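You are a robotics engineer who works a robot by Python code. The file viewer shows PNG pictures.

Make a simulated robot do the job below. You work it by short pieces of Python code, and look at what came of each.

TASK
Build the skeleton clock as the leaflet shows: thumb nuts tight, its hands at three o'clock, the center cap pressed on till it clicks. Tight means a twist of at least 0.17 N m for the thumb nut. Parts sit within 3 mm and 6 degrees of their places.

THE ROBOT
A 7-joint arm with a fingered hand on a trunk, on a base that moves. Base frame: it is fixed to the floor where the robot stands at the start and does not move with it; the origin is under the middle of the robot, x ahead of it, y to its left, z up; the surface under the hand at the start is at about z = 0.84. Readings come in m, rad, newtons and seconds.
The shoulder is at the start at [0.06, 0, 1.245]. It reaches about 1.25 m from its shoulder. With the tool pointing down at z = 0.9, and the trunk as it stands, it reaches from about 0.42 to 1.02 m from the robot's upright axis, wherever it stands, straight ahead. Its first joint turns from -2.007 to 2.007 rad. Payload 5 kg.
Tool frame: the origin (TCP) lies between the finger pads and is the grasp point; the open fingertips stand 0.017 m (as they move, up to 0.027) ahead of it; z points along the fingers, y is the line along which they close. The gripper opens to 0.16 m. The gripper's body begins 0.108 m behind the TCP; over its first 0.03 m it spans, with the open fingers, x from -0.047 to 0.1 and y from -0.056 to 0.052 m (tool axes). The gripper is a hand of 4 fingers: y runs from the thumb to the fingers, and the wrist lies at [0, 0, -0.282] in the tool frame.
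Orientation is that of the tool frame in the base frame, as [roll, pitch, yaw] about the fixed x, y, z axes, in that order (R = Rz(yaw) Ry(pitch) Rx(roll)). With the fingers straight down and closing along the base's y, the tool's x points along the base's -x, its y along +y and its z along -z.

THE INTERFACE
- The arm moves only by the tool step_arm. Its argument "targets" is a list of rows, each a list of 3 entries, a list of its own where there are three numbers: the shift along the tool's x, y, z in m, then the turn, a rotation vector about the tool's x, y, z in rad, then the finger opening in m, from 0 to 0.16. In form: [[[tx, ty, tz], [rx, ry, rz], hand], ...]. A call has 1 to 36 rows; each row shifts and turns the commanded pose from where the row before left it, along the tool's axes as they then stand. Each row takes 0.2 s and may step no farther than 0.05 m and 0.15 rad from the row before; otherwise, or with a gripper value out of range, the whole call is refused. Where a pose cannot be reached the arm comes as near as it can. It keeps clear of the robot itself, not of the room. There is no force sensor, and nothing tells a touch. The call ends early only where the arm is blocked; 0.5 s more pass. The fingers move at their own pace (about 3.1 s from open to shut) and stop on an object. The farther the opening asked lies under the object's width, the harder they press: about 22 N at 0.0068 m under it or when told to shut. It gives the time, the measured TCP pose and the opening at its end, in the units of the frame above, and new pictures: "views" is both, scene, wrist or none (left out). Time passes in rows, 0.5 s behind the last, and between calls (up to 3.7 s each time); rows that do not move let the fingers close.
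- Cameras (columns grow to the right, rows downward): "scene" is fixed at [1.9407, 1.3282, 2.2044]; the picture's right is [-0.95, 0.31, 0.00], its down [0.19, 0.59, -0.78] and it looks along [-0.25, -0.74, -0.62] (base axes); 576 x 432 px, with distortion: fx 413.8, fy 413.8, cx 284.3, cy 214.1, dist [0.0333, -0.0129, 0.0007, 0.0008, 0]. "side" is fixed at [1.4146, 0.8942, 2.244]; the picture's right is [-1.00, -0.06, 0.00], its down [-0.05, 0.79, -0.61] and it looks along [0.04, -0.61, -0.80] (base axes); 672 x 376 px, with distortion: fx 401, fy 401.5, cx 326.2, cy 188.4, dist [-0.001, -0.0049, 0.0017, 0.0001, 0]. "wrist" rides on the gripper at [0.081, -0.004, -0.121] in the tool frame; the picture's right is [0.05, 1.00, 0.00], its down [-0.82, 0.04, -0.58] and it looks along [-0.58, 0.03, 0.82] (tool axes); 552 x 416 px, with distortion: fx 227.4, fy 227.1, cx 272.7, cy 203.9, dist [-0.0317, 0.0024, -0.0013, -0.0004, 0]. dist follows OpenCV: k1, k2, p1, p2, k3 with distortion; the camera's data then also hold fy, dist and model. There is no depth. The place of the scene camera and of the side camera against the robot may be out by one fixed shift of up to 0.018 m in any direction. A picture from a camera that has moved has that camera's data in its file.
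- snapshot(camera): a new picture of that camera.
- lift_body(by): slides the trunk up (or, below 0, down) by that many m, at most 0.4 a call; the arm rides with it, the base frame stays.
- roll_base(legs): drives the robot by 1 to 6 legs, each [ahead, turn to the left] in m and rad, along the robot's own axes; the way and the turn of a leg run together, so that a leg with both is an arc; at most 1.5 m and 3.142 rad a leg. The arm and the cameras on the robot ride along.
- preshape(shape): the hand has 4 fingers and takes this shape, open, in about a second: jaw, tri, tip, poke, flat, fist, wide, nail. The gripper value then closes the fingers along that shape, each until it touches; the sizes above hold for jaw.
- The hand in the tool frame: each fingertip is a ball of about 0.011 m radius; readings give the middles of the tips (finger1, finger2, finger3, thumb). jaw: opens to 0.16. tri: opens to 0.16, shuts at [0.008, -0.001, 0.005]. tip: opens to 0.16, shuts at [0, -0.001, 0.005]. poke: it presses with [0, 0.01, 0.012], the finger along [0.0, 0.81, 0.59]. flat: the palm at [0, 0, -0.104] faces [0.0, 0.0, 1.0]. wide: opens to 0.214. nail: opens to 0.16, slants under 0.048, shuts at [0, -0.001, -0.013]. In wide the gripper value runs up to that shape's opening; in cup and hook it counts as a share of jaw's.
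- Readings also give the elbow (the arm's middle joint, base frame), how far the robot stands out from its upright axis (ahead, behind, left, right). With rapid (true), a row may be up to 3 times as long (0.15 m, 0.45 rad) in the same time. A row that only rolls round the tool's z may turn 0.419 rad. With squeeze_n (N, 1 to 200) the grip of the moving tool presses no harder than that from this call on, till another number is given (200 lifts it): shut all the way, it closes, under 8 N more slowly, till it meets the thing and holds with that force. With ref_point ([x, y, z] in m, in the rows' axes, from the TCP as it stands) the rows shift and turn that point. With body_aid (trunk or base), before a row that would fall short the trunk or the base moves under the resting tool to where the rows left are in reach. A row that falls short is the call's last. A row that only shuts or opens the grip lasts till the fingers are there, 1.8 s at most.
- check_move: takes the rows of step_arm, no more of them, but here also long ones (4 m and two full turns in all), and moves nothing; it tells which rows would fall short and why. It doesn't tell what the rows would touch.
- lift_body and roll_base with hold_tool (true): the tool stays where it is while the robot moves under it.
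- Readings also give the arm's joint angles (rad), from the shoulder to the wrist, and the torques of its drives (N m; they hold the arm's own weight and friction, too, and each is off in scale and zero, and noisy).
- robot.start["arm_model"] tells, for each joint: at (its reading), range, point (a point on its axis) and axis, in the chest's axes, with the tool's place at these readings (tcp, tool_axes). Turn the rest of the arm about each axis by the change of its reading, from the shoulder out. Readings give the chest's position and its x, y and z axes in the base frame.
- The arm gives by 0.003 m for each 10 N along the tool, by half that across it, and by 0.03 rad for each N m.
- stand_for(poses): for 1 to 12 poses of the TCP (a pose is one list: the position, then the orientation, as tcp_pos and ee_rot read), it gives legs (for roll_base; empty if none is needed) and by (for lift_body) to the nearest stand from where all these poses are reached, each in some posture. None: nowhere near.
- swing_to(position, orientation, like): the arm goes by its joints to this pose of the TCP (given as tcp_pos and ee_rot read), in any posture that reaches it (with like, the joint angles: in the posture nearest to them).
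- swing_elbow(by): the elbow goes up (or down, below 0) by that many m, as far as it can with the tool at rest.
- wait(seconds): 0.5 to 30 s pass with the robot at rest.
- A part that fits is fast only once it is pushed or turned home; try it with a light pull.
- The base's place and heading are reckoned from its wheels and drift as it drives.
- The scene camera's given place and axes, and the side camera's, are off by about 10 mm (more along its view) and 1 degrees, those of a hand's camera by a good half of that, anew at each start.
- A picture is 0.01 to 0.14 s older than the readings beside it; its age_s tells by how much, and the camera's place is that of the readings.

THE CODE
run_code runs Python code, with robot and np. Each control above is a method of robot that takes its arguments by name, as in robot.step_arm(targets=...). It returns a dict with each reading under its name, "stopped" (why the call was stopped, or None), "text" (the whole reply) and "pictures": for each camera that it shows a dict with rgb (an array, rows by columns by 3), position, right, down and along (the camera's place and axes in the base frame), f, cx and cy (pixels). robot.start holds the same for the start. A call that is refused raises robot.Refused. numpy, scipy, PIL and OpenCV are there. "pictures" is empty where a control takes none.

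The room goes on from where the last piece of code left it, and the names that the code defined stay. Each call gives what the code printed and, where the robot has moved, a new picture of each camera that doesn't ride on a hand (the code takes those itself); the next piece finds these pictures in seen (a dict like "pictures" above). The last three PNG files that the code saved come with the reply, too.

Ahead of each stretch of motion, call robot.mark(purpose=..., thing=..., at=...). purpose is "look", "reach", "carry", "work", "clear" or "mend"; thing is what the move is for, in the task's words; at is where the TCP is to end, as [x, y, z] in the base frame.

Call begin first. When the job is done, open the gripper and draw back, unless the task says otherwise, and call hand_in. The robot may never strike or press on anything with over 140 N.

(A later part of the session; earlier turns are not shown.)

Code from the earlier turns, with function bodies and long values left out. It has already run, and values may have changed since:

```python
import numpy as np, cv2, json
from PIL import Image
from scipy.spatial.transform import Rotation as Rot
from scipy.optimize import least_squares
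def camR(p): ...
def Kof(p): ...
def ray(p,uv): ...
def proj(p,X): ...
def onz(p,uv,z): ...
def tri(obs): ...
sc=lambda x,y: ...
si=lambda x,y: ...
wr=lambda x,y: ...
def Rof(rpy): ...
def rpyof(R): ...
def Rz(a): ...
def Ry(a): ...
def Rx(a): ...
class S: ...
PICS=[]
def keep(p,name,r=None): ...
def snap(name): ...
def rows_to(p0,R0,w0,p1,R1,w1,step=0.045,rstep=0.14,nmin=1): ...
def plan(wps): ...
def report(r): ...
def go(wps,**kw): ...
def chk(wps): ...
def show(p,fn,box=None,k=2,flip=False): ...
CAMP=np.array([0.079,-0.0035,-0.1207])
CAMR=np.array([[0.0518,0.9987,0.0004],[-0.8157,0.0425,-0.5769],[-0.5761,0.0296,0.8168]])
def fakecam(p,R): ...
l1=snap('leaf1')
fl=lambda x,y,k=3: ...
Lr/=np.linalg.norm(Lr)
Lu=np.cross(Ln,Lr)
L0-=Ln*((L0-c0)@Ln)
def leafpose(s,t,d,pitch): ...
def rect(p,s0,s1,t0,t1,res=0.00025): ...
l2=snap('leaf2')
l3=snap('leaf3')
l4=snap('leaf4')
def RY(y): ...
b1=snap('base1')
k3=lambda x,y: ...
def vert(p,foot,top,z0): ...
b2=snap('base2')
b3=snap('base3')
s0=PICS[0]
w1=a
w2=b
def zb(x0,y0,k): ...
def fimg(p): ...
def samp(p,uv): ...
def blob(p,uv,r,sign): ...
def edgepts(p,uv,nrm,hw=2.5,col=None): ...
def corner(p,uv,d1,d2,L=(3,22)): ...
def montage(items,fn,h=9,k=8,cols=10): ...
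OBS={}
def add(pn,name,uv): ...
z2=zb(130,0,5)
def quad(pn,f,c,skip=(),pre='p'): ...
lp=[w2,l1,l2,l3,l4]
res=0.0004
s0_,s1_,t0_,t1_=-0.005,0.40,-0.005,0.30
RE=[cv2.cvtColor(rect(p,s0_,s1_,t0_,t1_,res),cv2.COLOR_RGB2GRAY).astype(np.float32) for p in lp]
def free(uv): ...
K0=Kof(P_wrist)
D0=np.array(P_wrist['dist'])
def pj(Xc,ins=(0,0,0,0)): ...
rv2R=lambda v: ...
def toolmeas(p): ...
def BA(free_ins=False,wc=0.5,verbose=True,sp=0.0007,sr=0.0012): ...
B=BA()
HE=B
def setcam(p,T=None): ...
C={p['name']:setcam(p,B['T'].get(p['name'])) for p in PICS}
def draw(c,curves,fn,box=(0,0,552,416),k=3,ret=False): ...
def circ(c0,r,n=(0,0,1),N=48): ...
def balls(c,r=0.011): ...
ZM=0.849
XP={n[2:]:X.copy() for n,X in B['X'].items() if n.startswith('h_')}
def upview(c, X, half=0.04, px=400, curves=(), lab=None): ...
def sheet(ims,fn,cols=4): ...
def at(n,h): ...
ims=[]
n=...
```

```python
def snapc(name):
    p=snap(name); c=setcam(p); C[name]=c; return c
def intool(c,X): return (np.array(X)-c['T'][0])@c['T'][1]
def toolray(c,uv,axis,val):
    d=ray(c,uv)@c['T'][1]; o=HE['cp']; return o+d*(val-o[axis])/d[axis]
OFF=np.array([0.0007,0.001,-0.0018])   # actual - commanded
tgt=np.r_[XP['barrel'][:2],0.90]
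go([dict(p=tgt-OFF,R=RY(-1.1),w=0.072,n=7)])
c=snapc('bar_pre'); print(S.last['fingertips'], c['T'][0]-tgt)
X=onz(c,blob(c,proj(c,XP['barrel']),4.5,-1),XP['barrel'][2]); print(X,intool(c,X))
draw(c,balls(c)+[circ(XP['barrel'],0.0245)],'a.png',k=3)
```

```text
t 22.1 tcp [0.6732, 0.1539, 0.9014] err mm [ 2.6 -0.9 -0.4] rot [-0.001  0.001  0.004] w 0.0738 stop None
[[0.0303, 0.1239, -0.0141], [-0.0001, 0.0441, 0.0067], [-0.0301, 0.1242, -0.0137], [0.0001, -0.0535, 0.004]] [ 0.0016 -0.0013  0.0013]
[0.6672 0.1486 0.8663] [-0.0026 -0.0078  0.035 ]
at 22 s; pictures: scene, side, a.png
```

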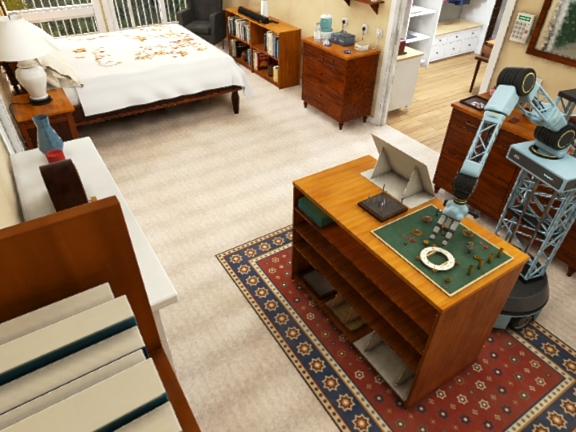

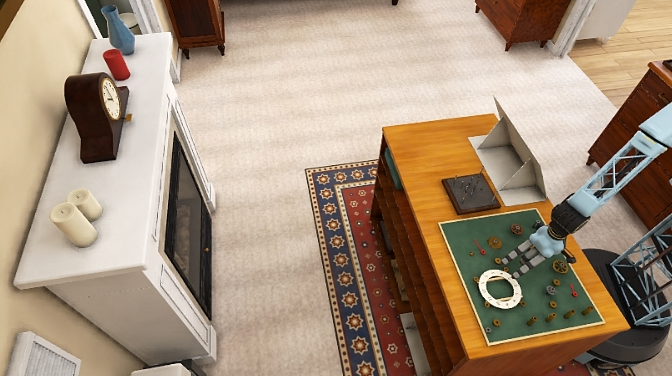

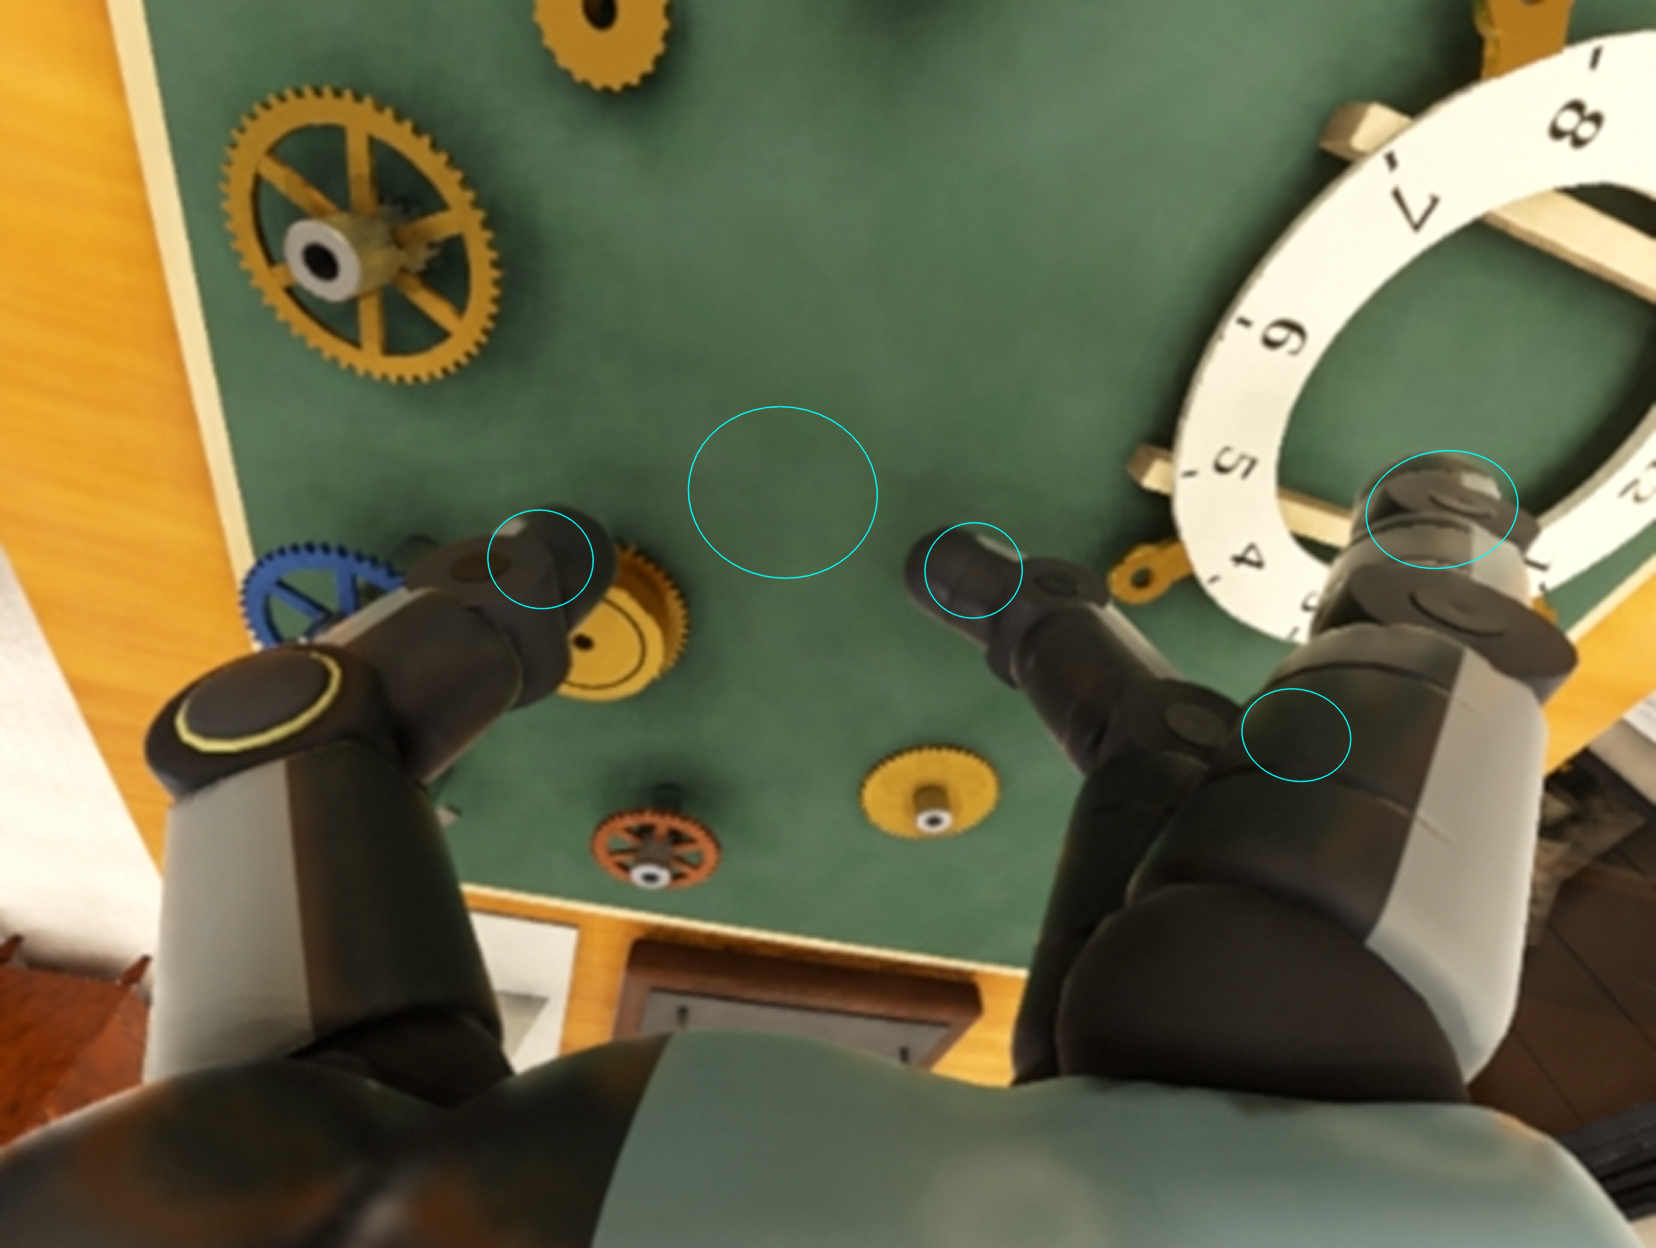

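```python
for n,xy in dict(barrel=(583,642),centre=(322,260),copper=(650,877),hourw=(933,820),nut1=(599,10),dBR=(1141,578)).items():
    uv=blob(c,k3(*xy),4 if n!='centre' else 9,-1); X=onz(c,uv,XP[n][2]); print(n,X,np.round((X-XP[n])*1e3,1))
draw(c,[circ(XP[n],0.007) for n in XP]+[circ(at('blue',0.040),0.028)],'a.png',k=3)
ims=[]
for p,bx in [(P_side,(470,215,600,320)),(seen['side'],(470,215,600,320))]:
    ims.append(cv2.resize(p['rgb'][bx[1]:bx[3],bx[0]:bx[2]],None,fx=6,fy=6,interpolation=cv2.INTER_CUBIC))
for p,bx in [(P_scene,(380,185,510,290)),(seen['scene'],(380,185,510,290))]:
    ims.append(cv2.resize(p['rgb'][bx[1]:bx[3],bx[0]:bx[2]],None,fx=6,fy=6,interpolation=cv2.INTER_CUBIC))
sheet(ims,'b.png',2)
print(S.last['text'])
```

```text
barrel [0.6415 0.0837 0.8663] [-29.8 -72.1   0. ]
centre [0.5674 0.1647 0.885 ] [ 0.3 -0.2  0. ]
copper [0.6968 0.0098 0.8868] [ 0.8 -0.8  0. ]
hourw [0.7864 0.0635 0.8637] [ 0.8 -0.1  0. ]
nut1 [0.5964 0.226  0.8618] [1.9 0.5 0. ]
dBR [0.7732 0.1841 0.8647] [ 1.7 -0.5  0. ]
time_s: 22.1
tcp_pos: [0.6732, 0.1539, 0.9014]
ee_rot: [-3.14, 0.0, 2.046]
width: 0.0738
shape: tip
fingertips: [[0.0303, 0.1239, -0.0141], [-0.0001, 0.0441, 0.0067], [-0.0301, 0.1242, -0.0137], [0.0001, -0.0535, 0.004]]
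joint angles: [-0.014, 0.82, 0.297, 1.861, -0.431, 0.532, 0.124]
joint torques: [-1.01, -29.12, 3.58, -2.52, -0.06, -0.25, -0.05]
elbow: [0.4536, 0.0204, 1.5535]
joints allow a turn about the tool's z of: [4.189, -3.665]
trunk travel left (down, up): [-0.6, 0.39]
robot x, y, heading: [0.0021, 0.0003, -0.002]
stands out: [0.815, 0.312, 0.35, 0.35]
chest position: [-0.0075, 0.0006, 1.2469]
chest axes: [[1.0, 0.0, 0.0069], [0.0, 1.0, -0.0002], [-0.0069, 0.0002, 1.0]]
at 22 s; pictures: a.png, b.png
```

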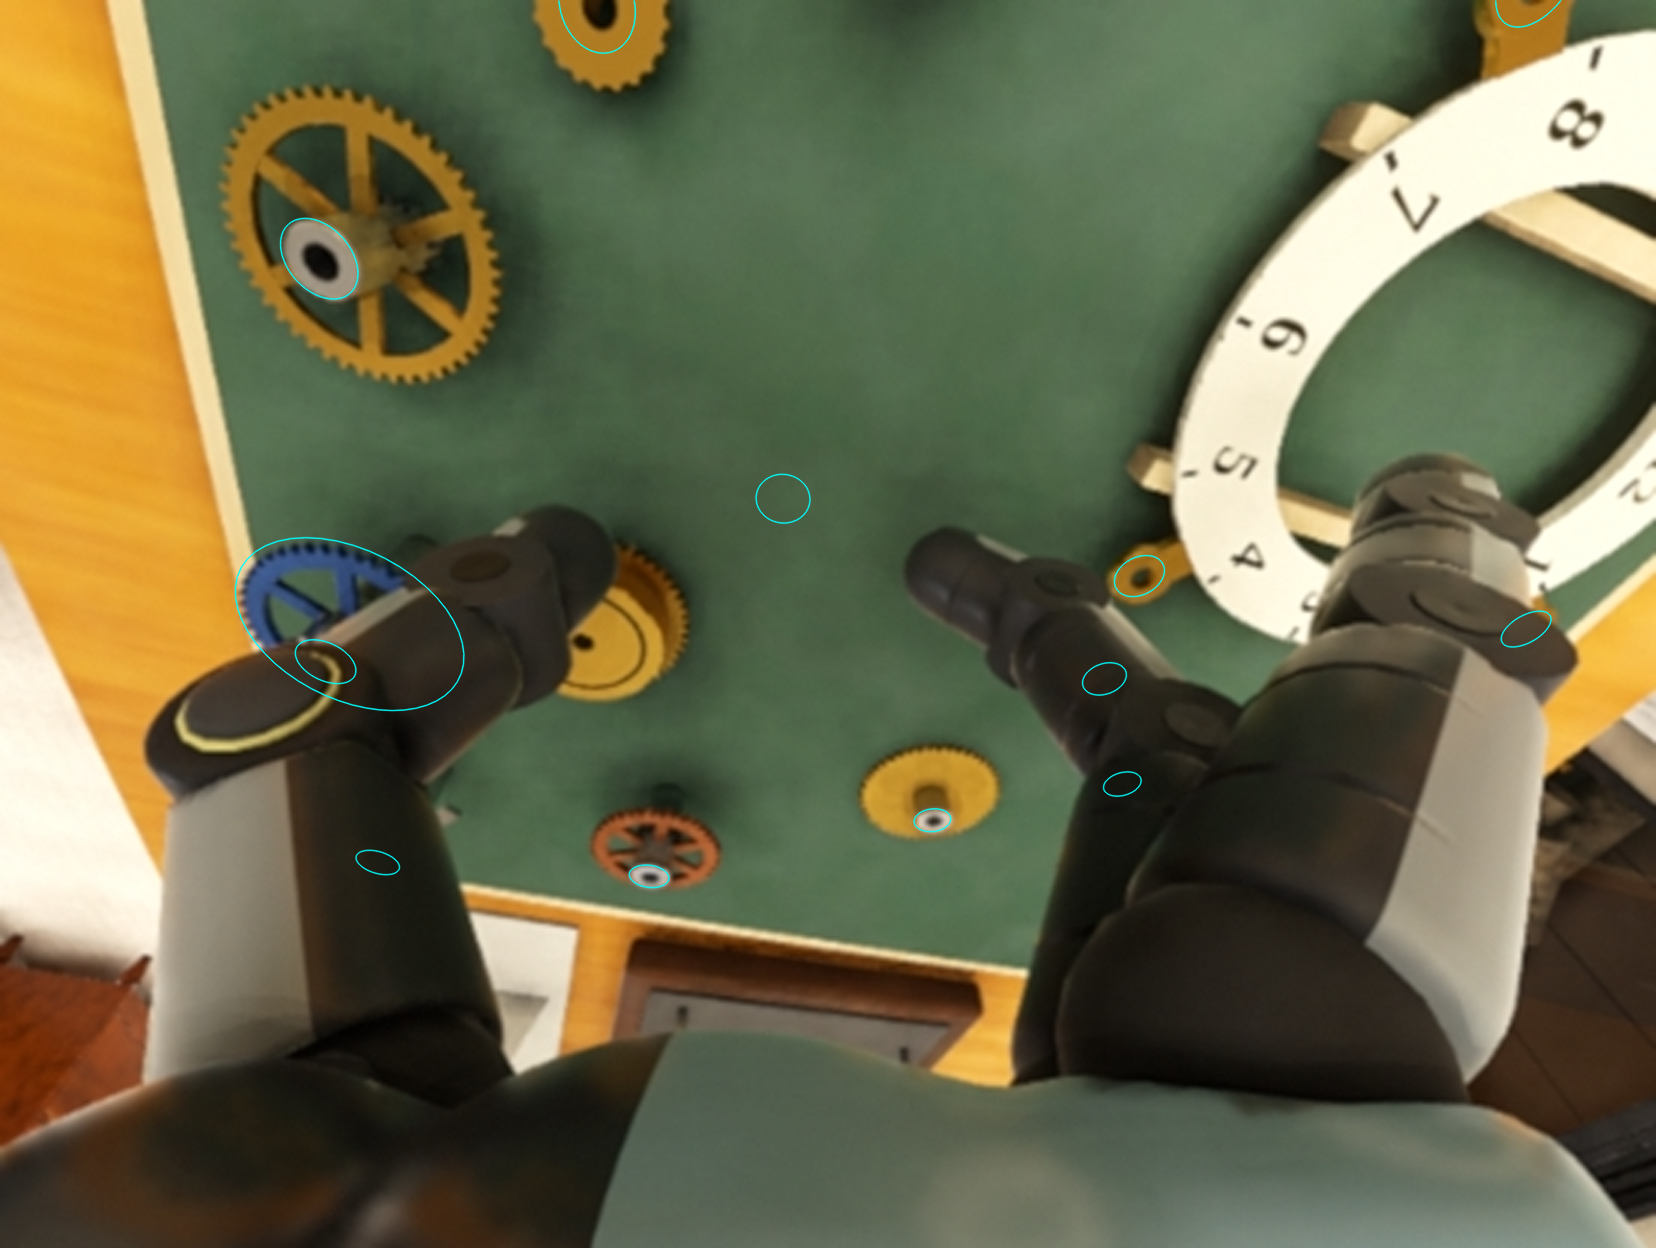

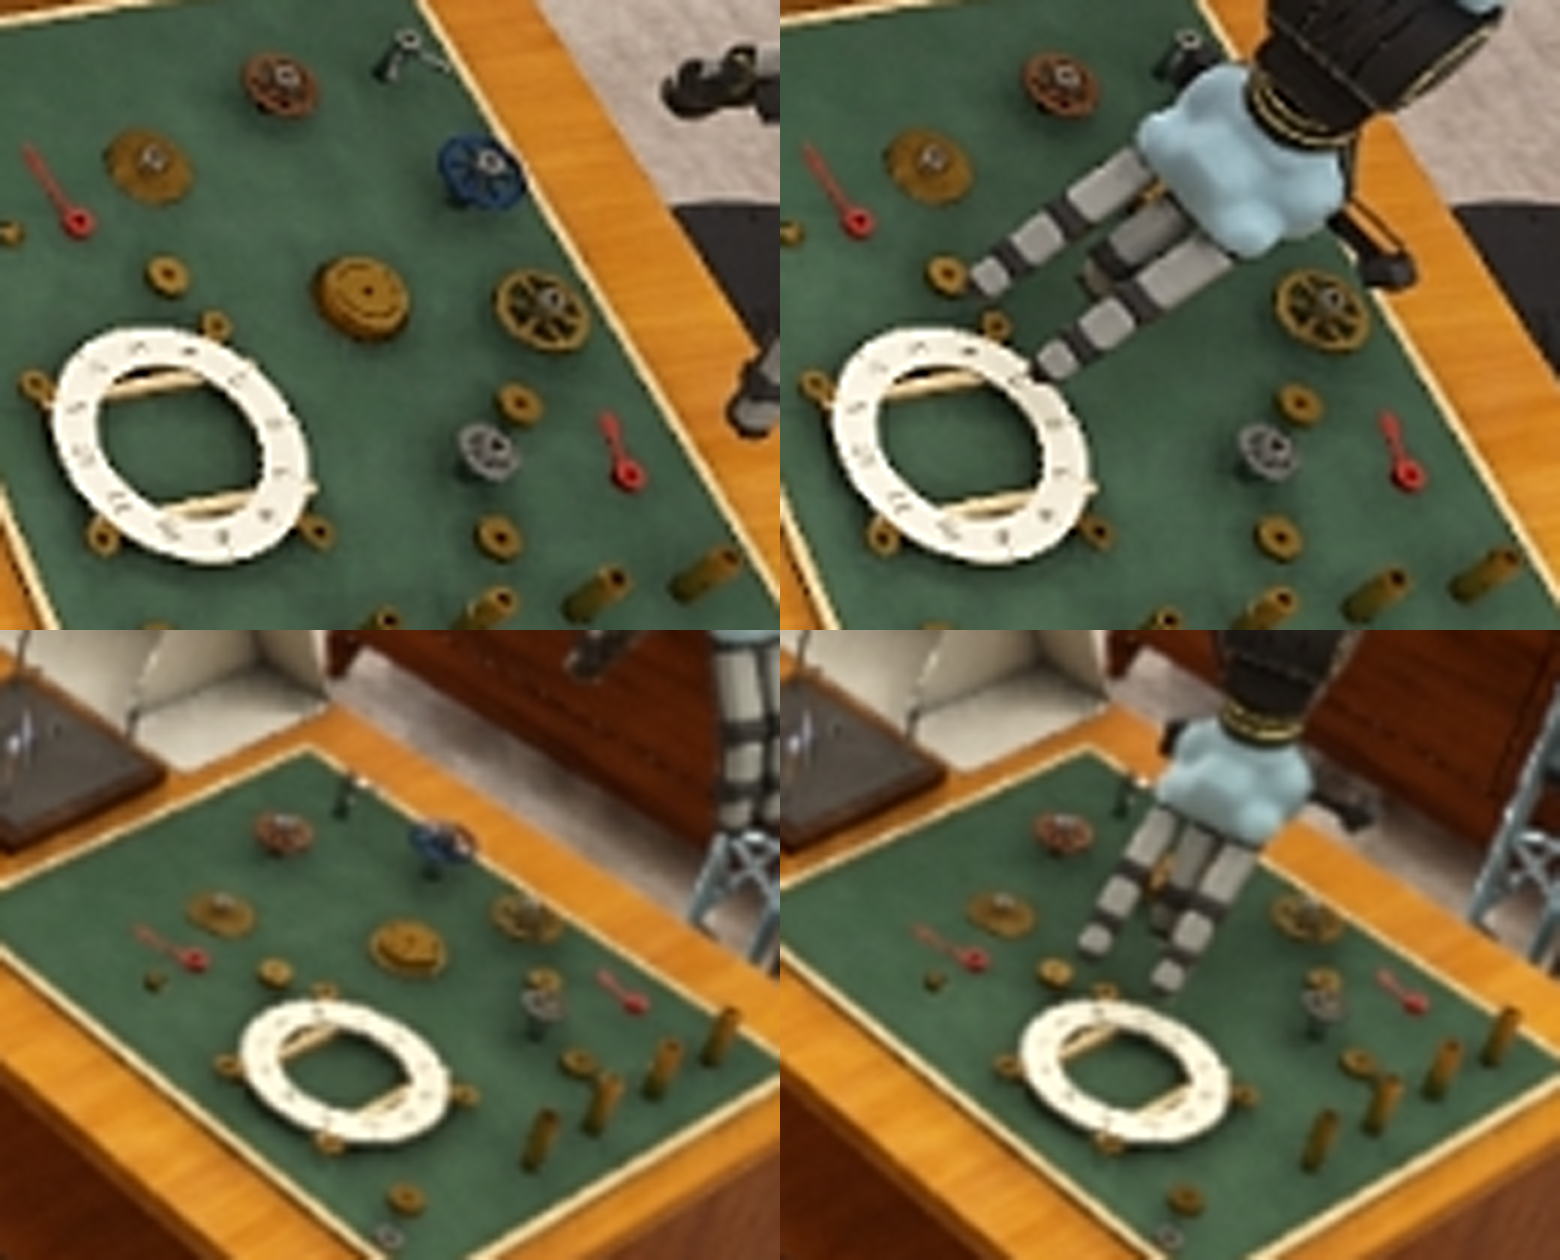

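```python
c2=snapc('bar_pre2')
print(onz(c2,blob(c2,k3(583,642),4,-1),0.8663))
for n,xy,x in [('thDIP',(482,567),0.014),('thPIP',(258,698),0.017),('f2DIP',(1057,583),0.0125),('f2PIP',(1195,720),0.0135),('f1DIP',(1462,503),0.0425),('f1PIP',(1457,612),0.0435),('thDIPedge',(406,580),0.013),('thPIPedge',(146,745),0.015),('f2DIPedge',(1110,590),0.012),('f1PIPedge',(1577,660),0.0425)]:
    print(n,toolray(c,k3(*xy),0,x))
print('open')
for n,xy,x in [('thDIP',(323,558),0.014),('thPIP',(287,692),0.017),('f1DIP',(1285,460),0.0425),('f1PIP',(1347,577),0.0435)]:
    print(n,toolray(C['mat1'],k3(*xy),0,x))
show(c2,'a.png',box=(30,140,420,350),k=4)
```

```text
[0.6366 0.0777 0.8663]
thDIP [ 0.014  -0.0535 -0.0214]
thPIP [ 0.017  -0.0677 -0.0601]
f2DIP [ 0.0125  0.0538 -0.0171]
f2PIP [ 0.0135  0.0635 -0.0548]
f1DIP [ 0.0425  0.1019 -0.0376]
f1PIP [ 0.0435  0.0756 -0.0682]
thDIPedge [ 0.013  -0.0658 -0.0251]
thPIPedge [ 0.015  -0.0784 -0.0674]
f2DIPedge [ 0.012   0.0641 -0.018 ]
f1PIPedge [ 0.0425  0.0845 -0.0748]
open
thDIP [ 0.014  -0.083  -0.0204]
thPIP [ 0.017  -0.0646 -0.0588]
f1DIP [ 0.0425  0.0817 -0.0245]
f1PIP [ 0.0435  0.067  -0.0618]
at 22 s; pictures: a.png
```

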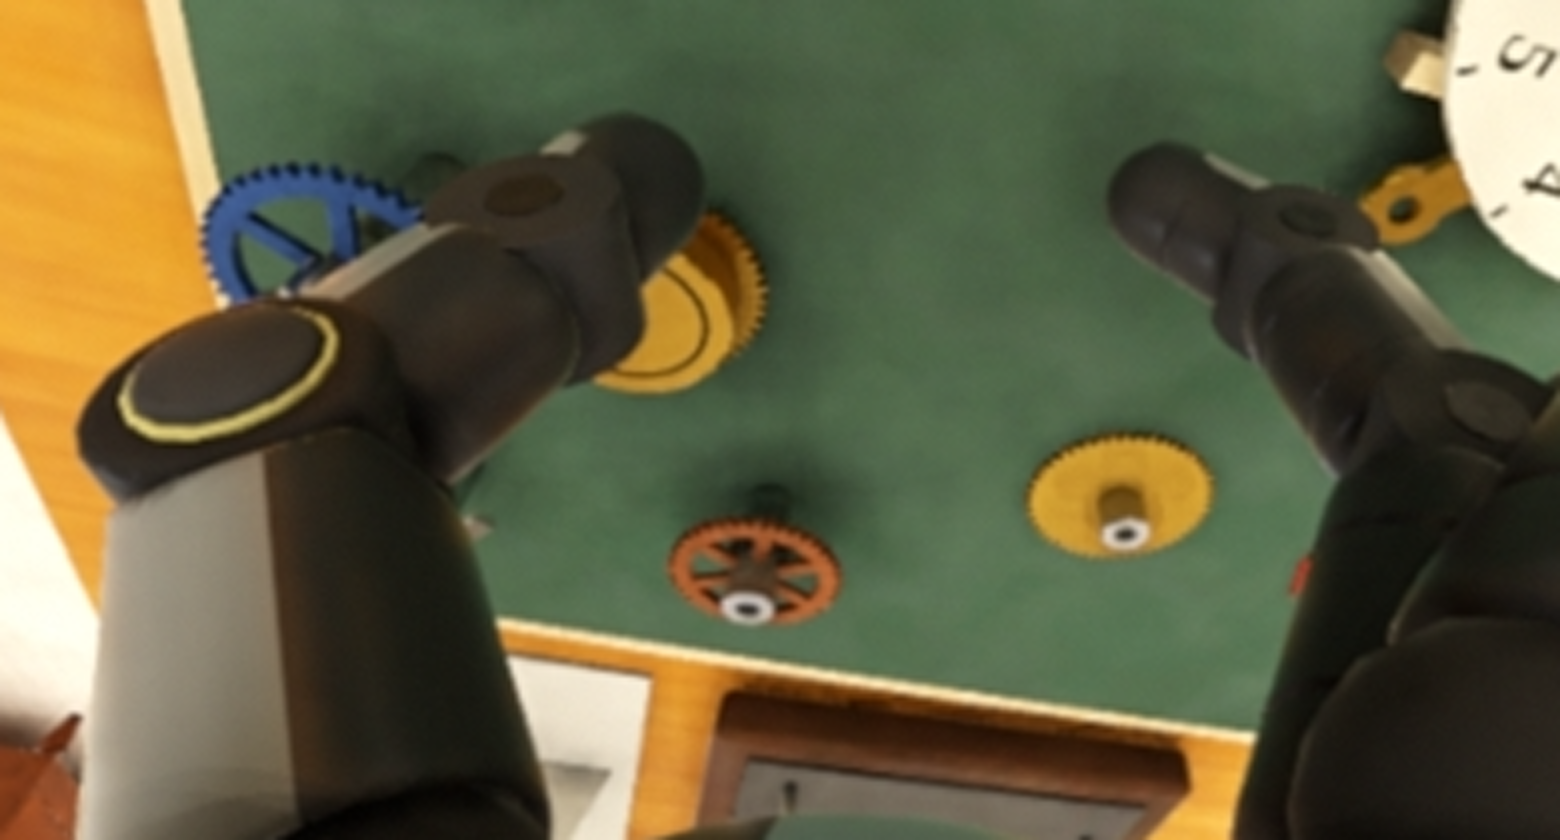

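```python
c3=snapc('bar_pre3')
print(np.abs(c3['rgb'][170:245,170:240].astype(float)-c2['rgb'][170:245,170:240]).mean())
def wproj(c,X): return pj((np.array(X,float).reshape(-1,3)-c['position'])@camR(c).T)
def ridgepts(p,uv,nrm,hw=2.5):
    t=np.arange(-hw-1.5,hw+1.51,.125); I=samp(p,uv[:,None,:]+t[None,:,None]*nrm[:,None,:]).mean(-1)
    g=np.minimum(I[:,:-24],I[:,24:])-I[:,12:-12]; tm=t[12:-12]
    i=g.argmax(1); gm=g.max(1); w=np.clip(g-0.4*gm[:,None],0,None)*(np.abs(tm[None]-tm[i][:,None])<1.2)
    off=(w*tm).sum(1)/(w.sum(1)+1e-9)
    return uv+off[:,None]*nrm,gm,off
def fitcurves(c,model,x0,sig,hws=(4,2.5,1.5,1.2),thr=6,verbose=True):
    """model(x)-> list of (pts3d Nx3 polyline, kind, mask or None); x has gaussian prior x0,sig"""
    x0=np.array(x0,float); sig=np.array(sig,float); x=x0.copy(); cs=c if isinstance(c,list) else [c]
    for hw in hws:
        D=[]
        for ci,cc in enumerate(cs):
          for j,(P,kind,mask) in enumerate(model(x,cc) if isinstance(c,list) else model(x)):
            uv=wproj(cc,P); tg=np.gradient(uv,axis=0); nr=np.c_[tg[:,1],-tg[:,0]]; nr/=np.linalg.norm(nr,axis=1)[:,None]+1e-12
            if isinstance(kind,str) and kind=='ridge': q,gm,off=ridgepts(cc,uv,nr,hw)
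            else: q,gm,off=edgepts(cc,uv,nr,hw+0.5,None if isinstance(kind,str) else np.array(kind,float)/np.linalg.norm(kind))
            ok=(gm>thr)&(uv[:,0]>3)&(uv[:,0]<548)&(uv[:,1]>3)&(uv[:,1]<412)&(np.abs(off)<hw*0.95)
            if mask is not None: ok&=mask(uv) if callable(mask) else mask
            D.append((ci,j,q,nr,ok))
        def f(z):
            xx=x0+z*sig; M=[(model(xx,cc) if isinstance(c,list) else model(xx)) for cc in cs]
            return np.r_[np.concatenate([((wproj(cs[ci],M[ci][j][0])-q)*nr).sum(1)[ok] for ci,j,q,nr,ok in D])/0.3,z]
        r=least_squares(f,(x-x0)/sig,loss='cauchy'); x=x0+r.x*sig
    n=len(r.fun)-len(x); sd=np.sqrt(np.diag(np.linalg.inv(r.jac.T@r.jac)))*sig
    if verbose: print('fit',np.round(x,4),'sd',np.round(sd,4),'n',[int(d[4].sum()) for d in D],'med px',round(float(np.median(np.abs(r.fun[:n]))*0.3),2))
    fitcurves.D=D
    return x
x=fitcurves(C['mat1'],lambda x:[(circ(np.r_[x[:2],0.8663],x[2]),'ridge',None)],[*XP['barrel'][:2],0.019],[.003,.003,.002]); RG=x[2]
x=fitcurves(c3,lambda x:[(circ(np.r_[x[:2],0.8663],RG,N=90),'ridge',lambda uv:(uv[:,0]>196)&(uv[:,1]>207)|(uv[:,1]>227)&(uv[:,0]>186))],[0.6365,0.078],[.003,.003])
XP['barrel'][:2]=x
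draw(c3,[circ(XP['barrel'],RG),circ(XP['barrel'],0.0245),circ(at('barrel',0.003),0.029),circ(at('blue',0.040),0.027)],'a.png',box=(60,150,260,260),k=7)
print(np.linalg.norm(XP['barrel'][:2]-XP['blue'][:2]))
```

```text
2.748190476190476
fit [0.6714 0.1556 0.0181] sd [0.0001 0.0001 0.    ] n [49] med px 0.05
fit [0.6373 0.0738] sd [0.0001 0.0001] n [38] med px 0.04
0.049497377760038604
at 22 s; pictures: a.png
```

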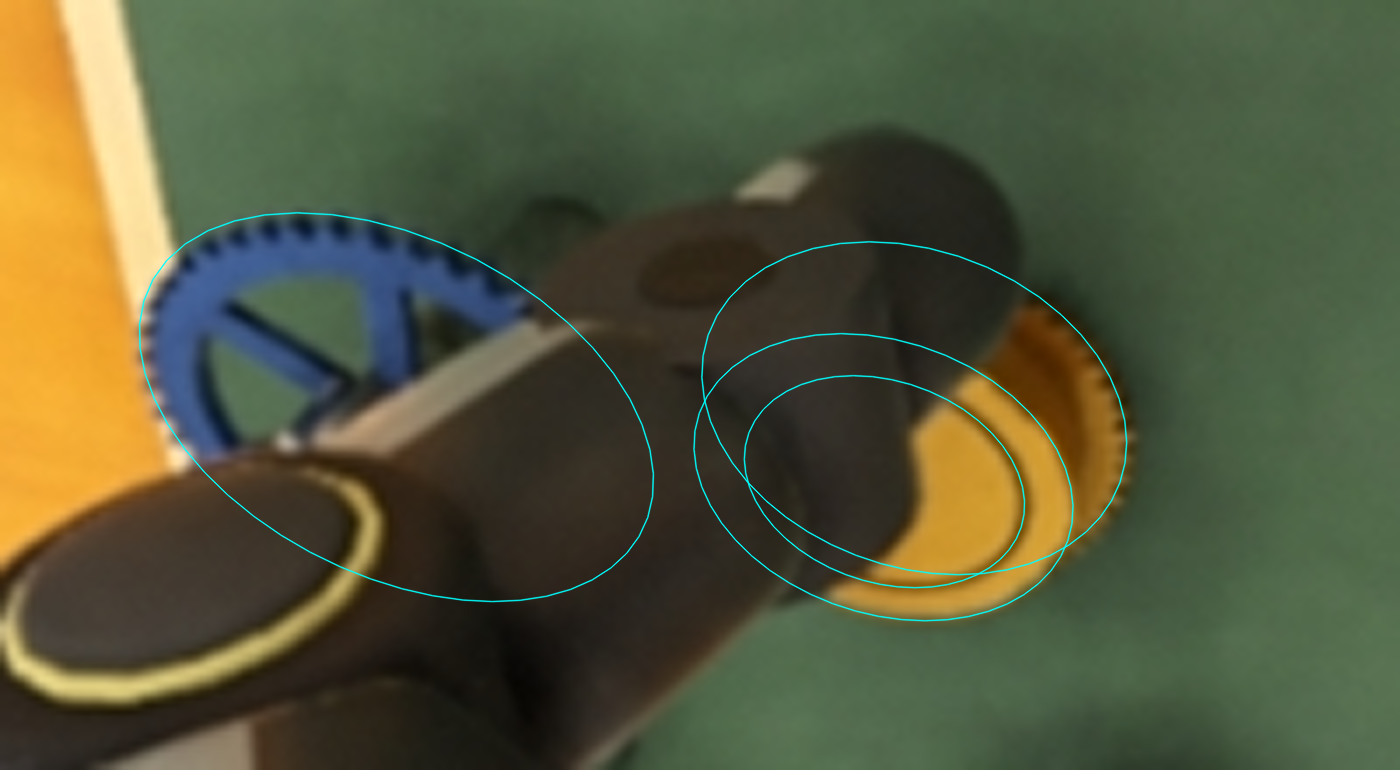

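```python
robot.mark(purpose='reach',thing='barrel',at=[0.637,0.074,0.87])
tgt=np.r_[XP['barrel'][:2],0.897]
go([dict(p=[0.668,0.135,0.925],R=RY(-0.95),w=0.07),dict(p=[0.642,0.08,0.925],R=RY(-0.15)),dict(p=tgt-OFF,R=RY(-0.03),n=2)])
c=snapc('bar_pre4'); print(S.last['fingertips'], c['T'][0]-tgt)
draw(c,balls(c)+[circ(XP['barrel'],0.0245)],'a.png',box=(100,0,450,300),k=4)
```

```text
t 24.9 tcp [0.6386, 0.0747, 0.899] err mm [2.  1.9 0.2] rot [-0.001  0.    -0.004] w 0.0705 stop None
[[0.0301, 0.1251, -0.0152], [-0.0005, 0.0446, 0.0063], [-0.0299, 0.1259, -0.015], [-0.0001, -0.048, 0.0046]] [0.0011 0.0006 0.0018]
at 25 s; pictures: scene, side, a.png
```

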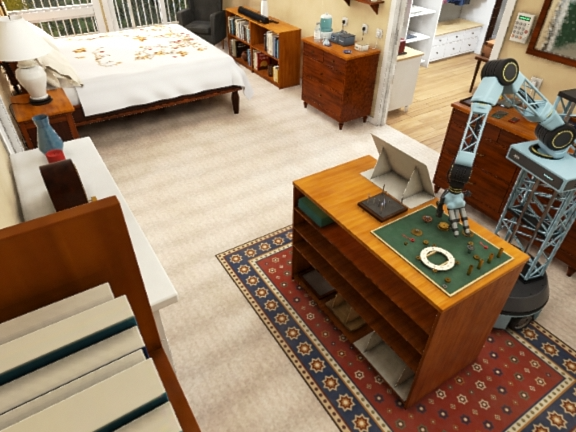

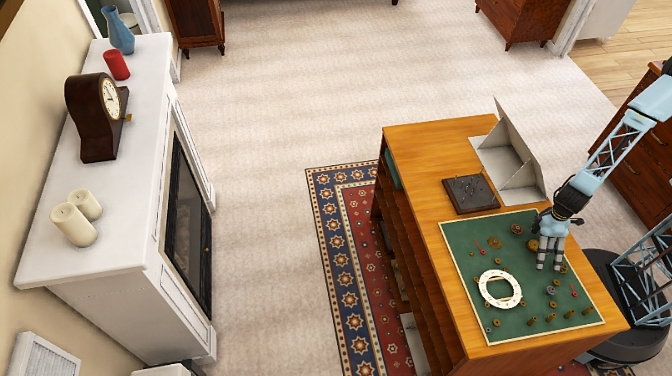

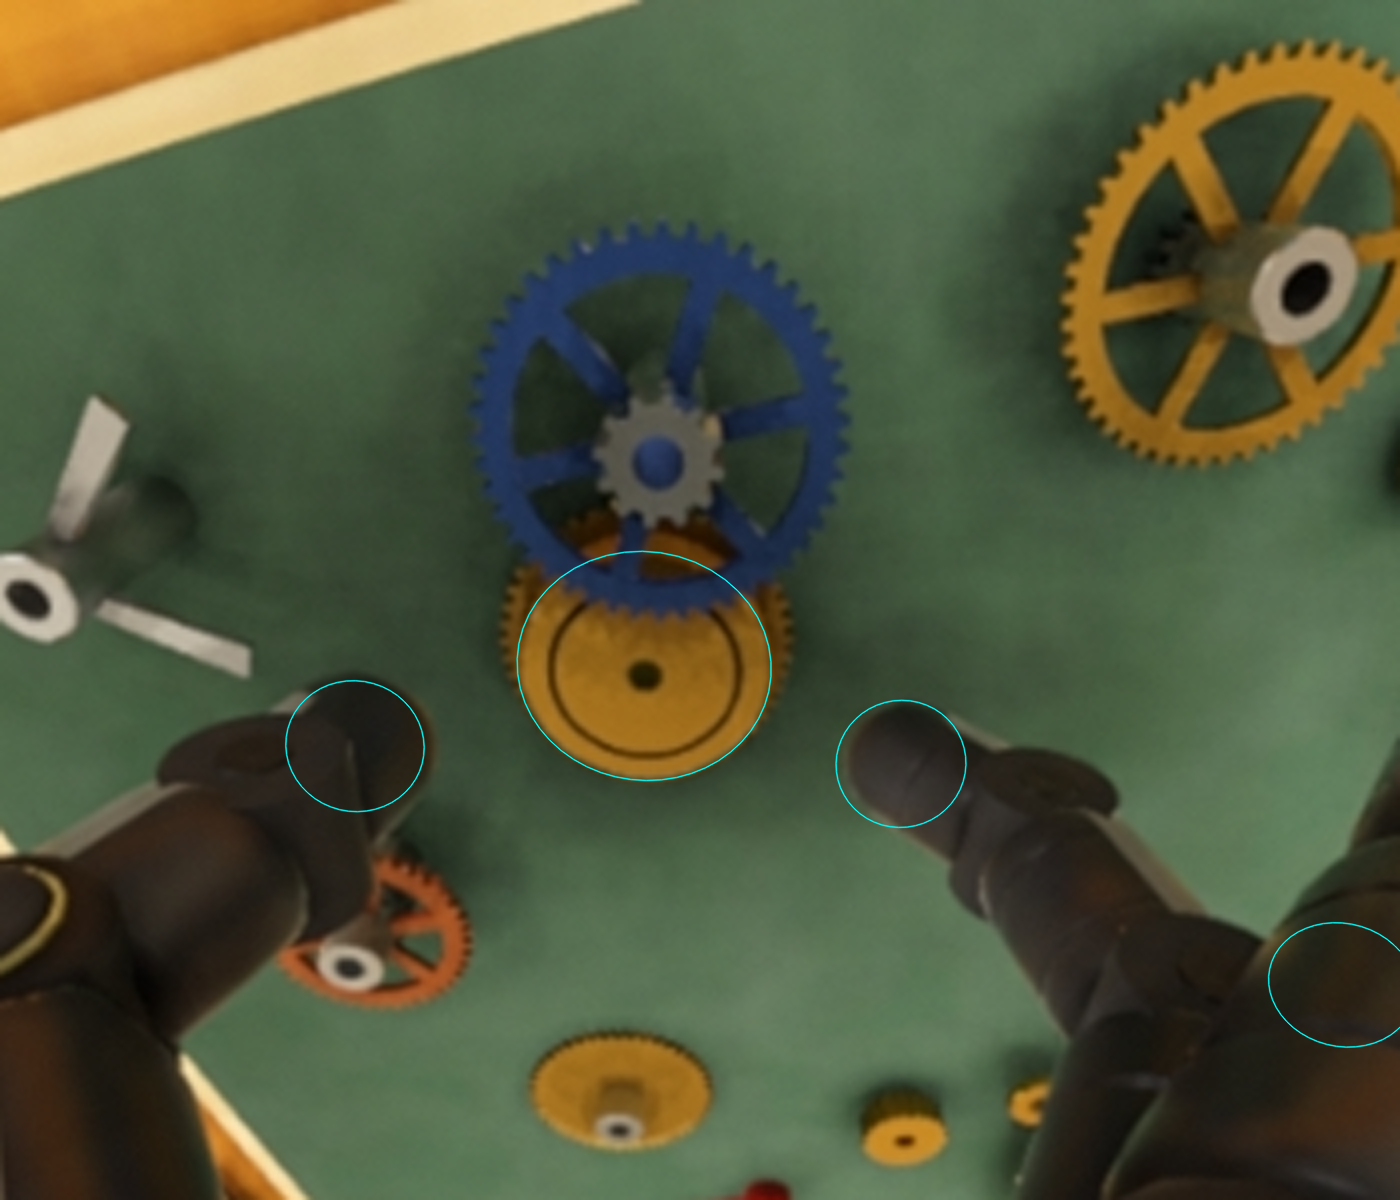

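```python
def refine(c,pts=None,lines=None,verbose=True,sp=0.0005,sr=0.001,hws=(3,2,1.5)):
    """refine tool pose from known points {name:(X,uv)} and known curves [(P,kind,mask)]"""
    p0,R0=setcam(c)['T']; z=np.zeros(6); pts=pts or {}; lines=lines or []
    def cam(z): return setcam(c,(p0+z[:3]*sp,rv2R(z[3:]*sr)@R0))
    XX=np.array([v[0] for v in pts.values()]).reshape(-1,3); UU=np.array([v[1] for v in pts.values()]).reshape(-1,2)
    for hw in (hws if lines else hws[:1]):
        cc=cam(z); D=[]
        for P,kind,mask in lines:
            uv=wproj(cc,P); tg=np.gradient(uv,axis=0); nr=np.c_[tg[:,1],-tg[:,0]]; nr/=np.linalg.norm(nr,axis=1)[:,None]+1e-12
            if isinstance(kind,str) and kind=='ridge': q,gm,off=ridgepts(cc,uv,nr,hw)
            else: q,gm,off=edgepts(cc,uv,nr,hw+.5,None if isinstance(kind,str) else np.array(kind,float)/np.linalg.norm(kind))
            ok=(gm>6)&(uv[:,0]>3)&(uv[:,0]<548)&(uv[:,1]>3)&(uv[:,1]<412)&(np.abs(off)<hw*.95)&(((P-cc['position'])@cc['along'])>0.05)
            if mask is not None: ok&=mask(uv) if callable(mask) else mask
            D.append((P[ok],q[ok],nr[ok]))
        def f(z):
            cc=cam(z); e=[z]
            if len(XX): e.append(((wproj(cc,XX)-UU)/0.25).ravel())
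            for P,q,nr in D:
                if len(P): e.append(((wproj(cc,P)-q)*nr).sum(1)/0.4)
            return np.concatenate(e)
        r=least_squares(f,z,loss='cauchy',f_scale=1.5); z=r.x
    cc=cam(z); C[c['name']]=cc; refine.D=D; refine.res=r.fun
    if verbose: print('refine',np.round(z[:3]*sp*1e3,2),np.round(z[3:]*sr*1e3,1),'pts',{k:np.round(wproj(cc,v[0])[0]-v[1],1).tolist() for k,v in pts.items()},'lines',[len(d[0]) for d in D],'med',round(float(np.median(np.abs(r.fun[6:]))),2) if len(r.fun)>6 else None)
    return cc
def hole(c,X,rmm=0.0034):
    uv=wproj(c,X)[0]; r=rmm*227/((X-c['position'])@c['along'])
    return blob(c,uv,max(2.2,1.45*r),-1)
def known(c,names): return {n:(XP[n],hole(c,XP[n])) for n in names}
c=refine(c,known(c,['centre','anchor','copper','hourw','nut3']))
X=onz(c,hole(c,XP['barrel']),XP['barrel'][2]); print(X,intool(c,X),c['T'][0]); XP['barrel']=X
def rel(c,tgt,**kw):
    # commanded pose that brings the real TCP from where picture c saw it to tgt
    return dict(p=S.p+(np.array(tgt)-c['T'][0]),**kw)
tgt=np.r_[X[:2],0.8688]+S.R@[0,0.0005,0]
go([rel(c,tgt,n=3)])
c=snapc('bar_down'); c=refine(c,known(c,['centre','copper','hourw','nut3']))
X=onz(c,hole(c,XP['barrel']),XP['barrel'][2]); print(X,intool(c,X),c['T'][0])
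draw(c,balls(c)+[circ(XP['barrel'],0.0245)],'a.png',box=(100,50,450,300),k=4)
```

```text
refine [ 0.09 -3.9  -3.4 ] [-0.3  6.3  1.6] pts {'centre': [-0.0, -0.1], 'anchor': [-0.0, 0.2], 'copper': [0.0, 0.1], 'hourw': [-0.1, -0.1], 'nut3': [0.1, -0.1]} lines [] med 0.26
[0.6366 0.0735 0.8663] [ 0.0014 -0.0005  0.0318] [0.638  0.0739 0.8981]
t 25.9 tcp [0.6359, 0.0739, 0.8691] err mm [ 0.6  0.9 -0.4] rot [0.002 0.004 0.003] w 0.0705 stop None
refine [ 1.07 -3.42 -3.44] [-0.1  0.6 -0.4] pts {'centre': [0.0, 0.1], 'copper': [-1.5, 5.1], 'hourw': [-0.0, -0.1], 'nut3': [0.1, -0.3]} lines [] med 0.32
[0.6363 0.0738 0.8663] [0.     0.0002 0.0018] [0.6363 0.0736 0.8681]
at 26 s; pictures: scene, side, a.png
```

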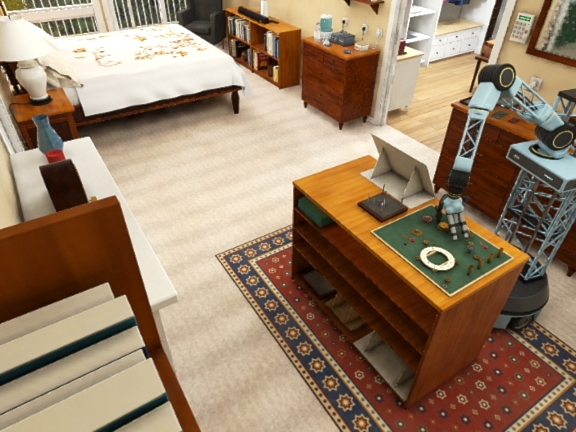

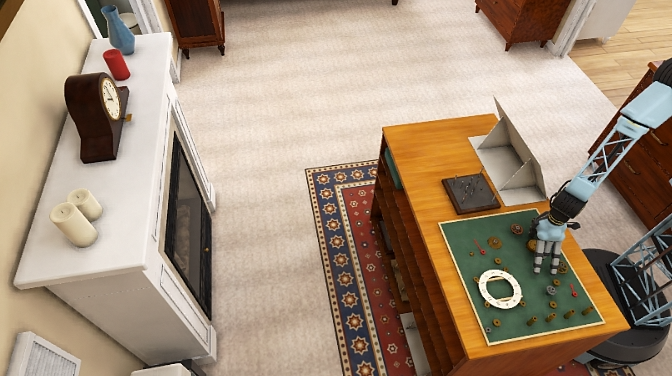

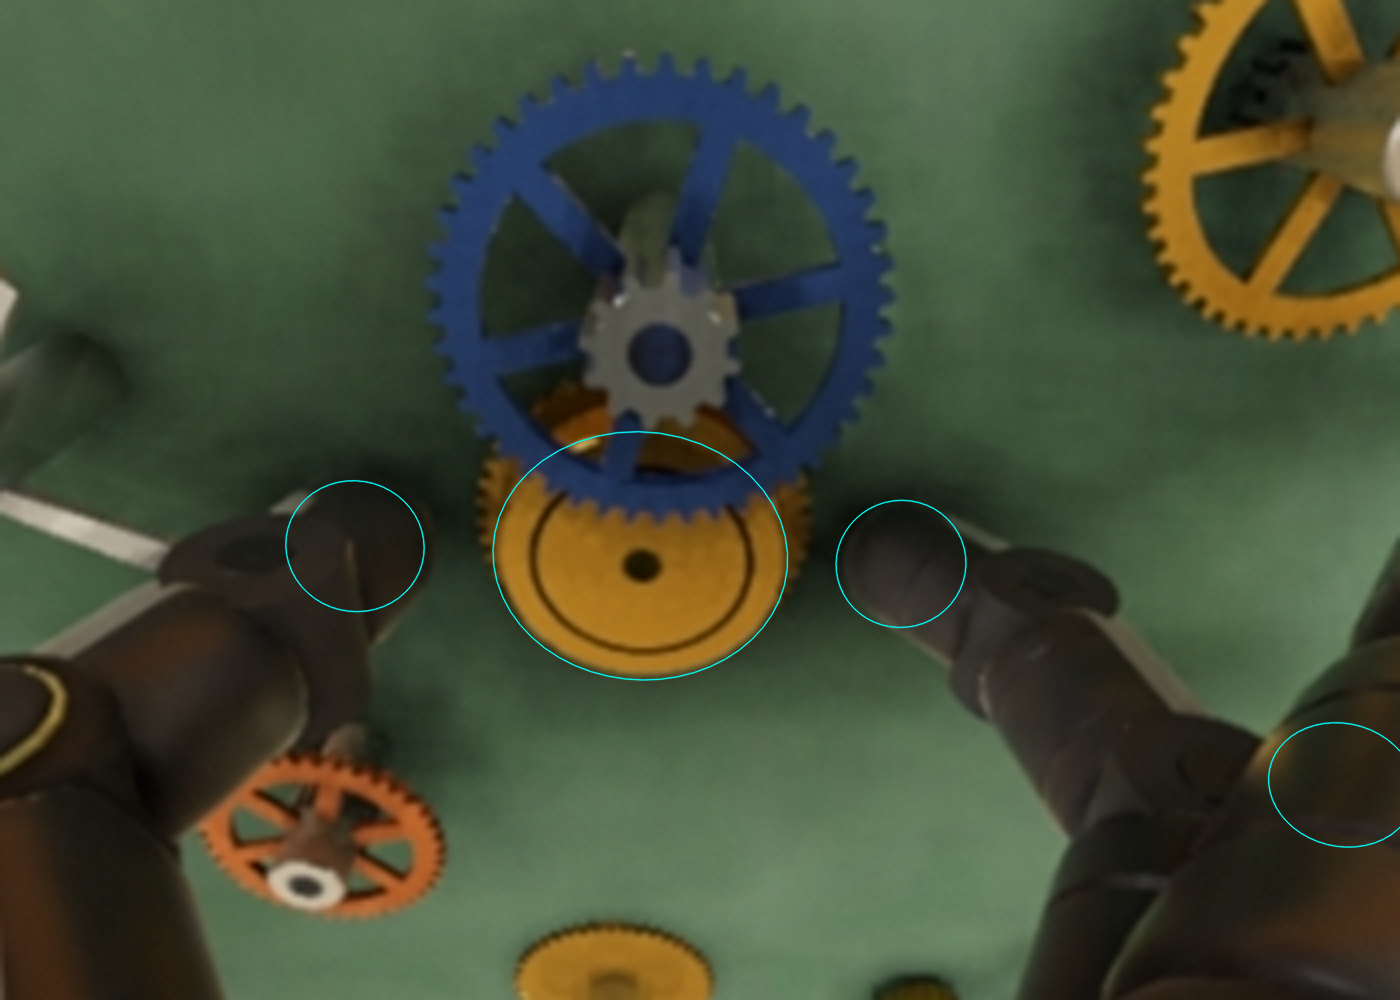

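```python
def setcam(p,T=None):
    if 'T0' not in p:
        pc,Rc=toolmeas(p); p['T0']=(0.4*pc+0.6*p['tp'],p['tR']@rv2R(0.5*Rot.from_matrix(p['tR'].T@Rc).as_rotvec()))
    if T is None: T=p['T0']
    c=dict(p); c['T']=T; c['position']=T[0]+T[1]@HE['cp']; c['right'],c['down'],c['along']=HE['cR']@T[1].T; return c
for p in PICS: setcam(p); C[p['name']]['T0']=p['T0']
c=C['bar_down']; c=refine(c,known(c,['centre','hourw','nut3'])); print(c['T'][0])
def grip(w,sq=None,n=1):
    kw={} if sq is None else dict(squeeze_n=sq)
    r=robot.step_arm(targets=[[[0,0,0],[0,0,0],w]]*n,**kw); S.last=r; S.w=w; report(r); print('tips',r['fingertips'][1],r['fingertips'][3]); return r
grip(0.0,10)
c=snapc('bar_grip'); c=refine(c,known(c,['centre','hourw','nut3']))
X=onz(c,hole(c,XP['barrel']),XP['barrel'][2]); print(X,intool(c,X),c['T'][0])
draw(c,balls(c),'a.png',box=(100,50,450,300),k=4)
```

```text
refine [ 0.49 -0.38 -0.13] [ 0.  -0.3  0.2] pts {'centre': [-0.1, 0.0], 'hourw': [-0.0, -0.0], 'nut3': [0.1, 0.1]} lines [] med 0.22
[0.6364 0.0733 0.8687]
t 27.2 tcp [0.6359, 0.0728, 0.8683] err mm [ 0.6 -0.2 -1.2] rot [0.002 0.002 0.003] w 0.0468 stop None
tips [0.0003, 0.0349, 0.0063] [-0.0002, -0.035, 0.0041]
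refine [ 0.15 -0.29  0.17] [ 0.  -0.3  0.1] pts {'centre': [-0.0, -0.0], 'hourw': [-0.1, 0.0], 'nut3': [0.1, 0.1]} lines [] med 0.24
[0.6366 0.074  0.8663] [-0.0009  0.001   0.0025] [0.6356 0.0731 0.8688]
at 27 s; pictures: scene, side, a.png
```

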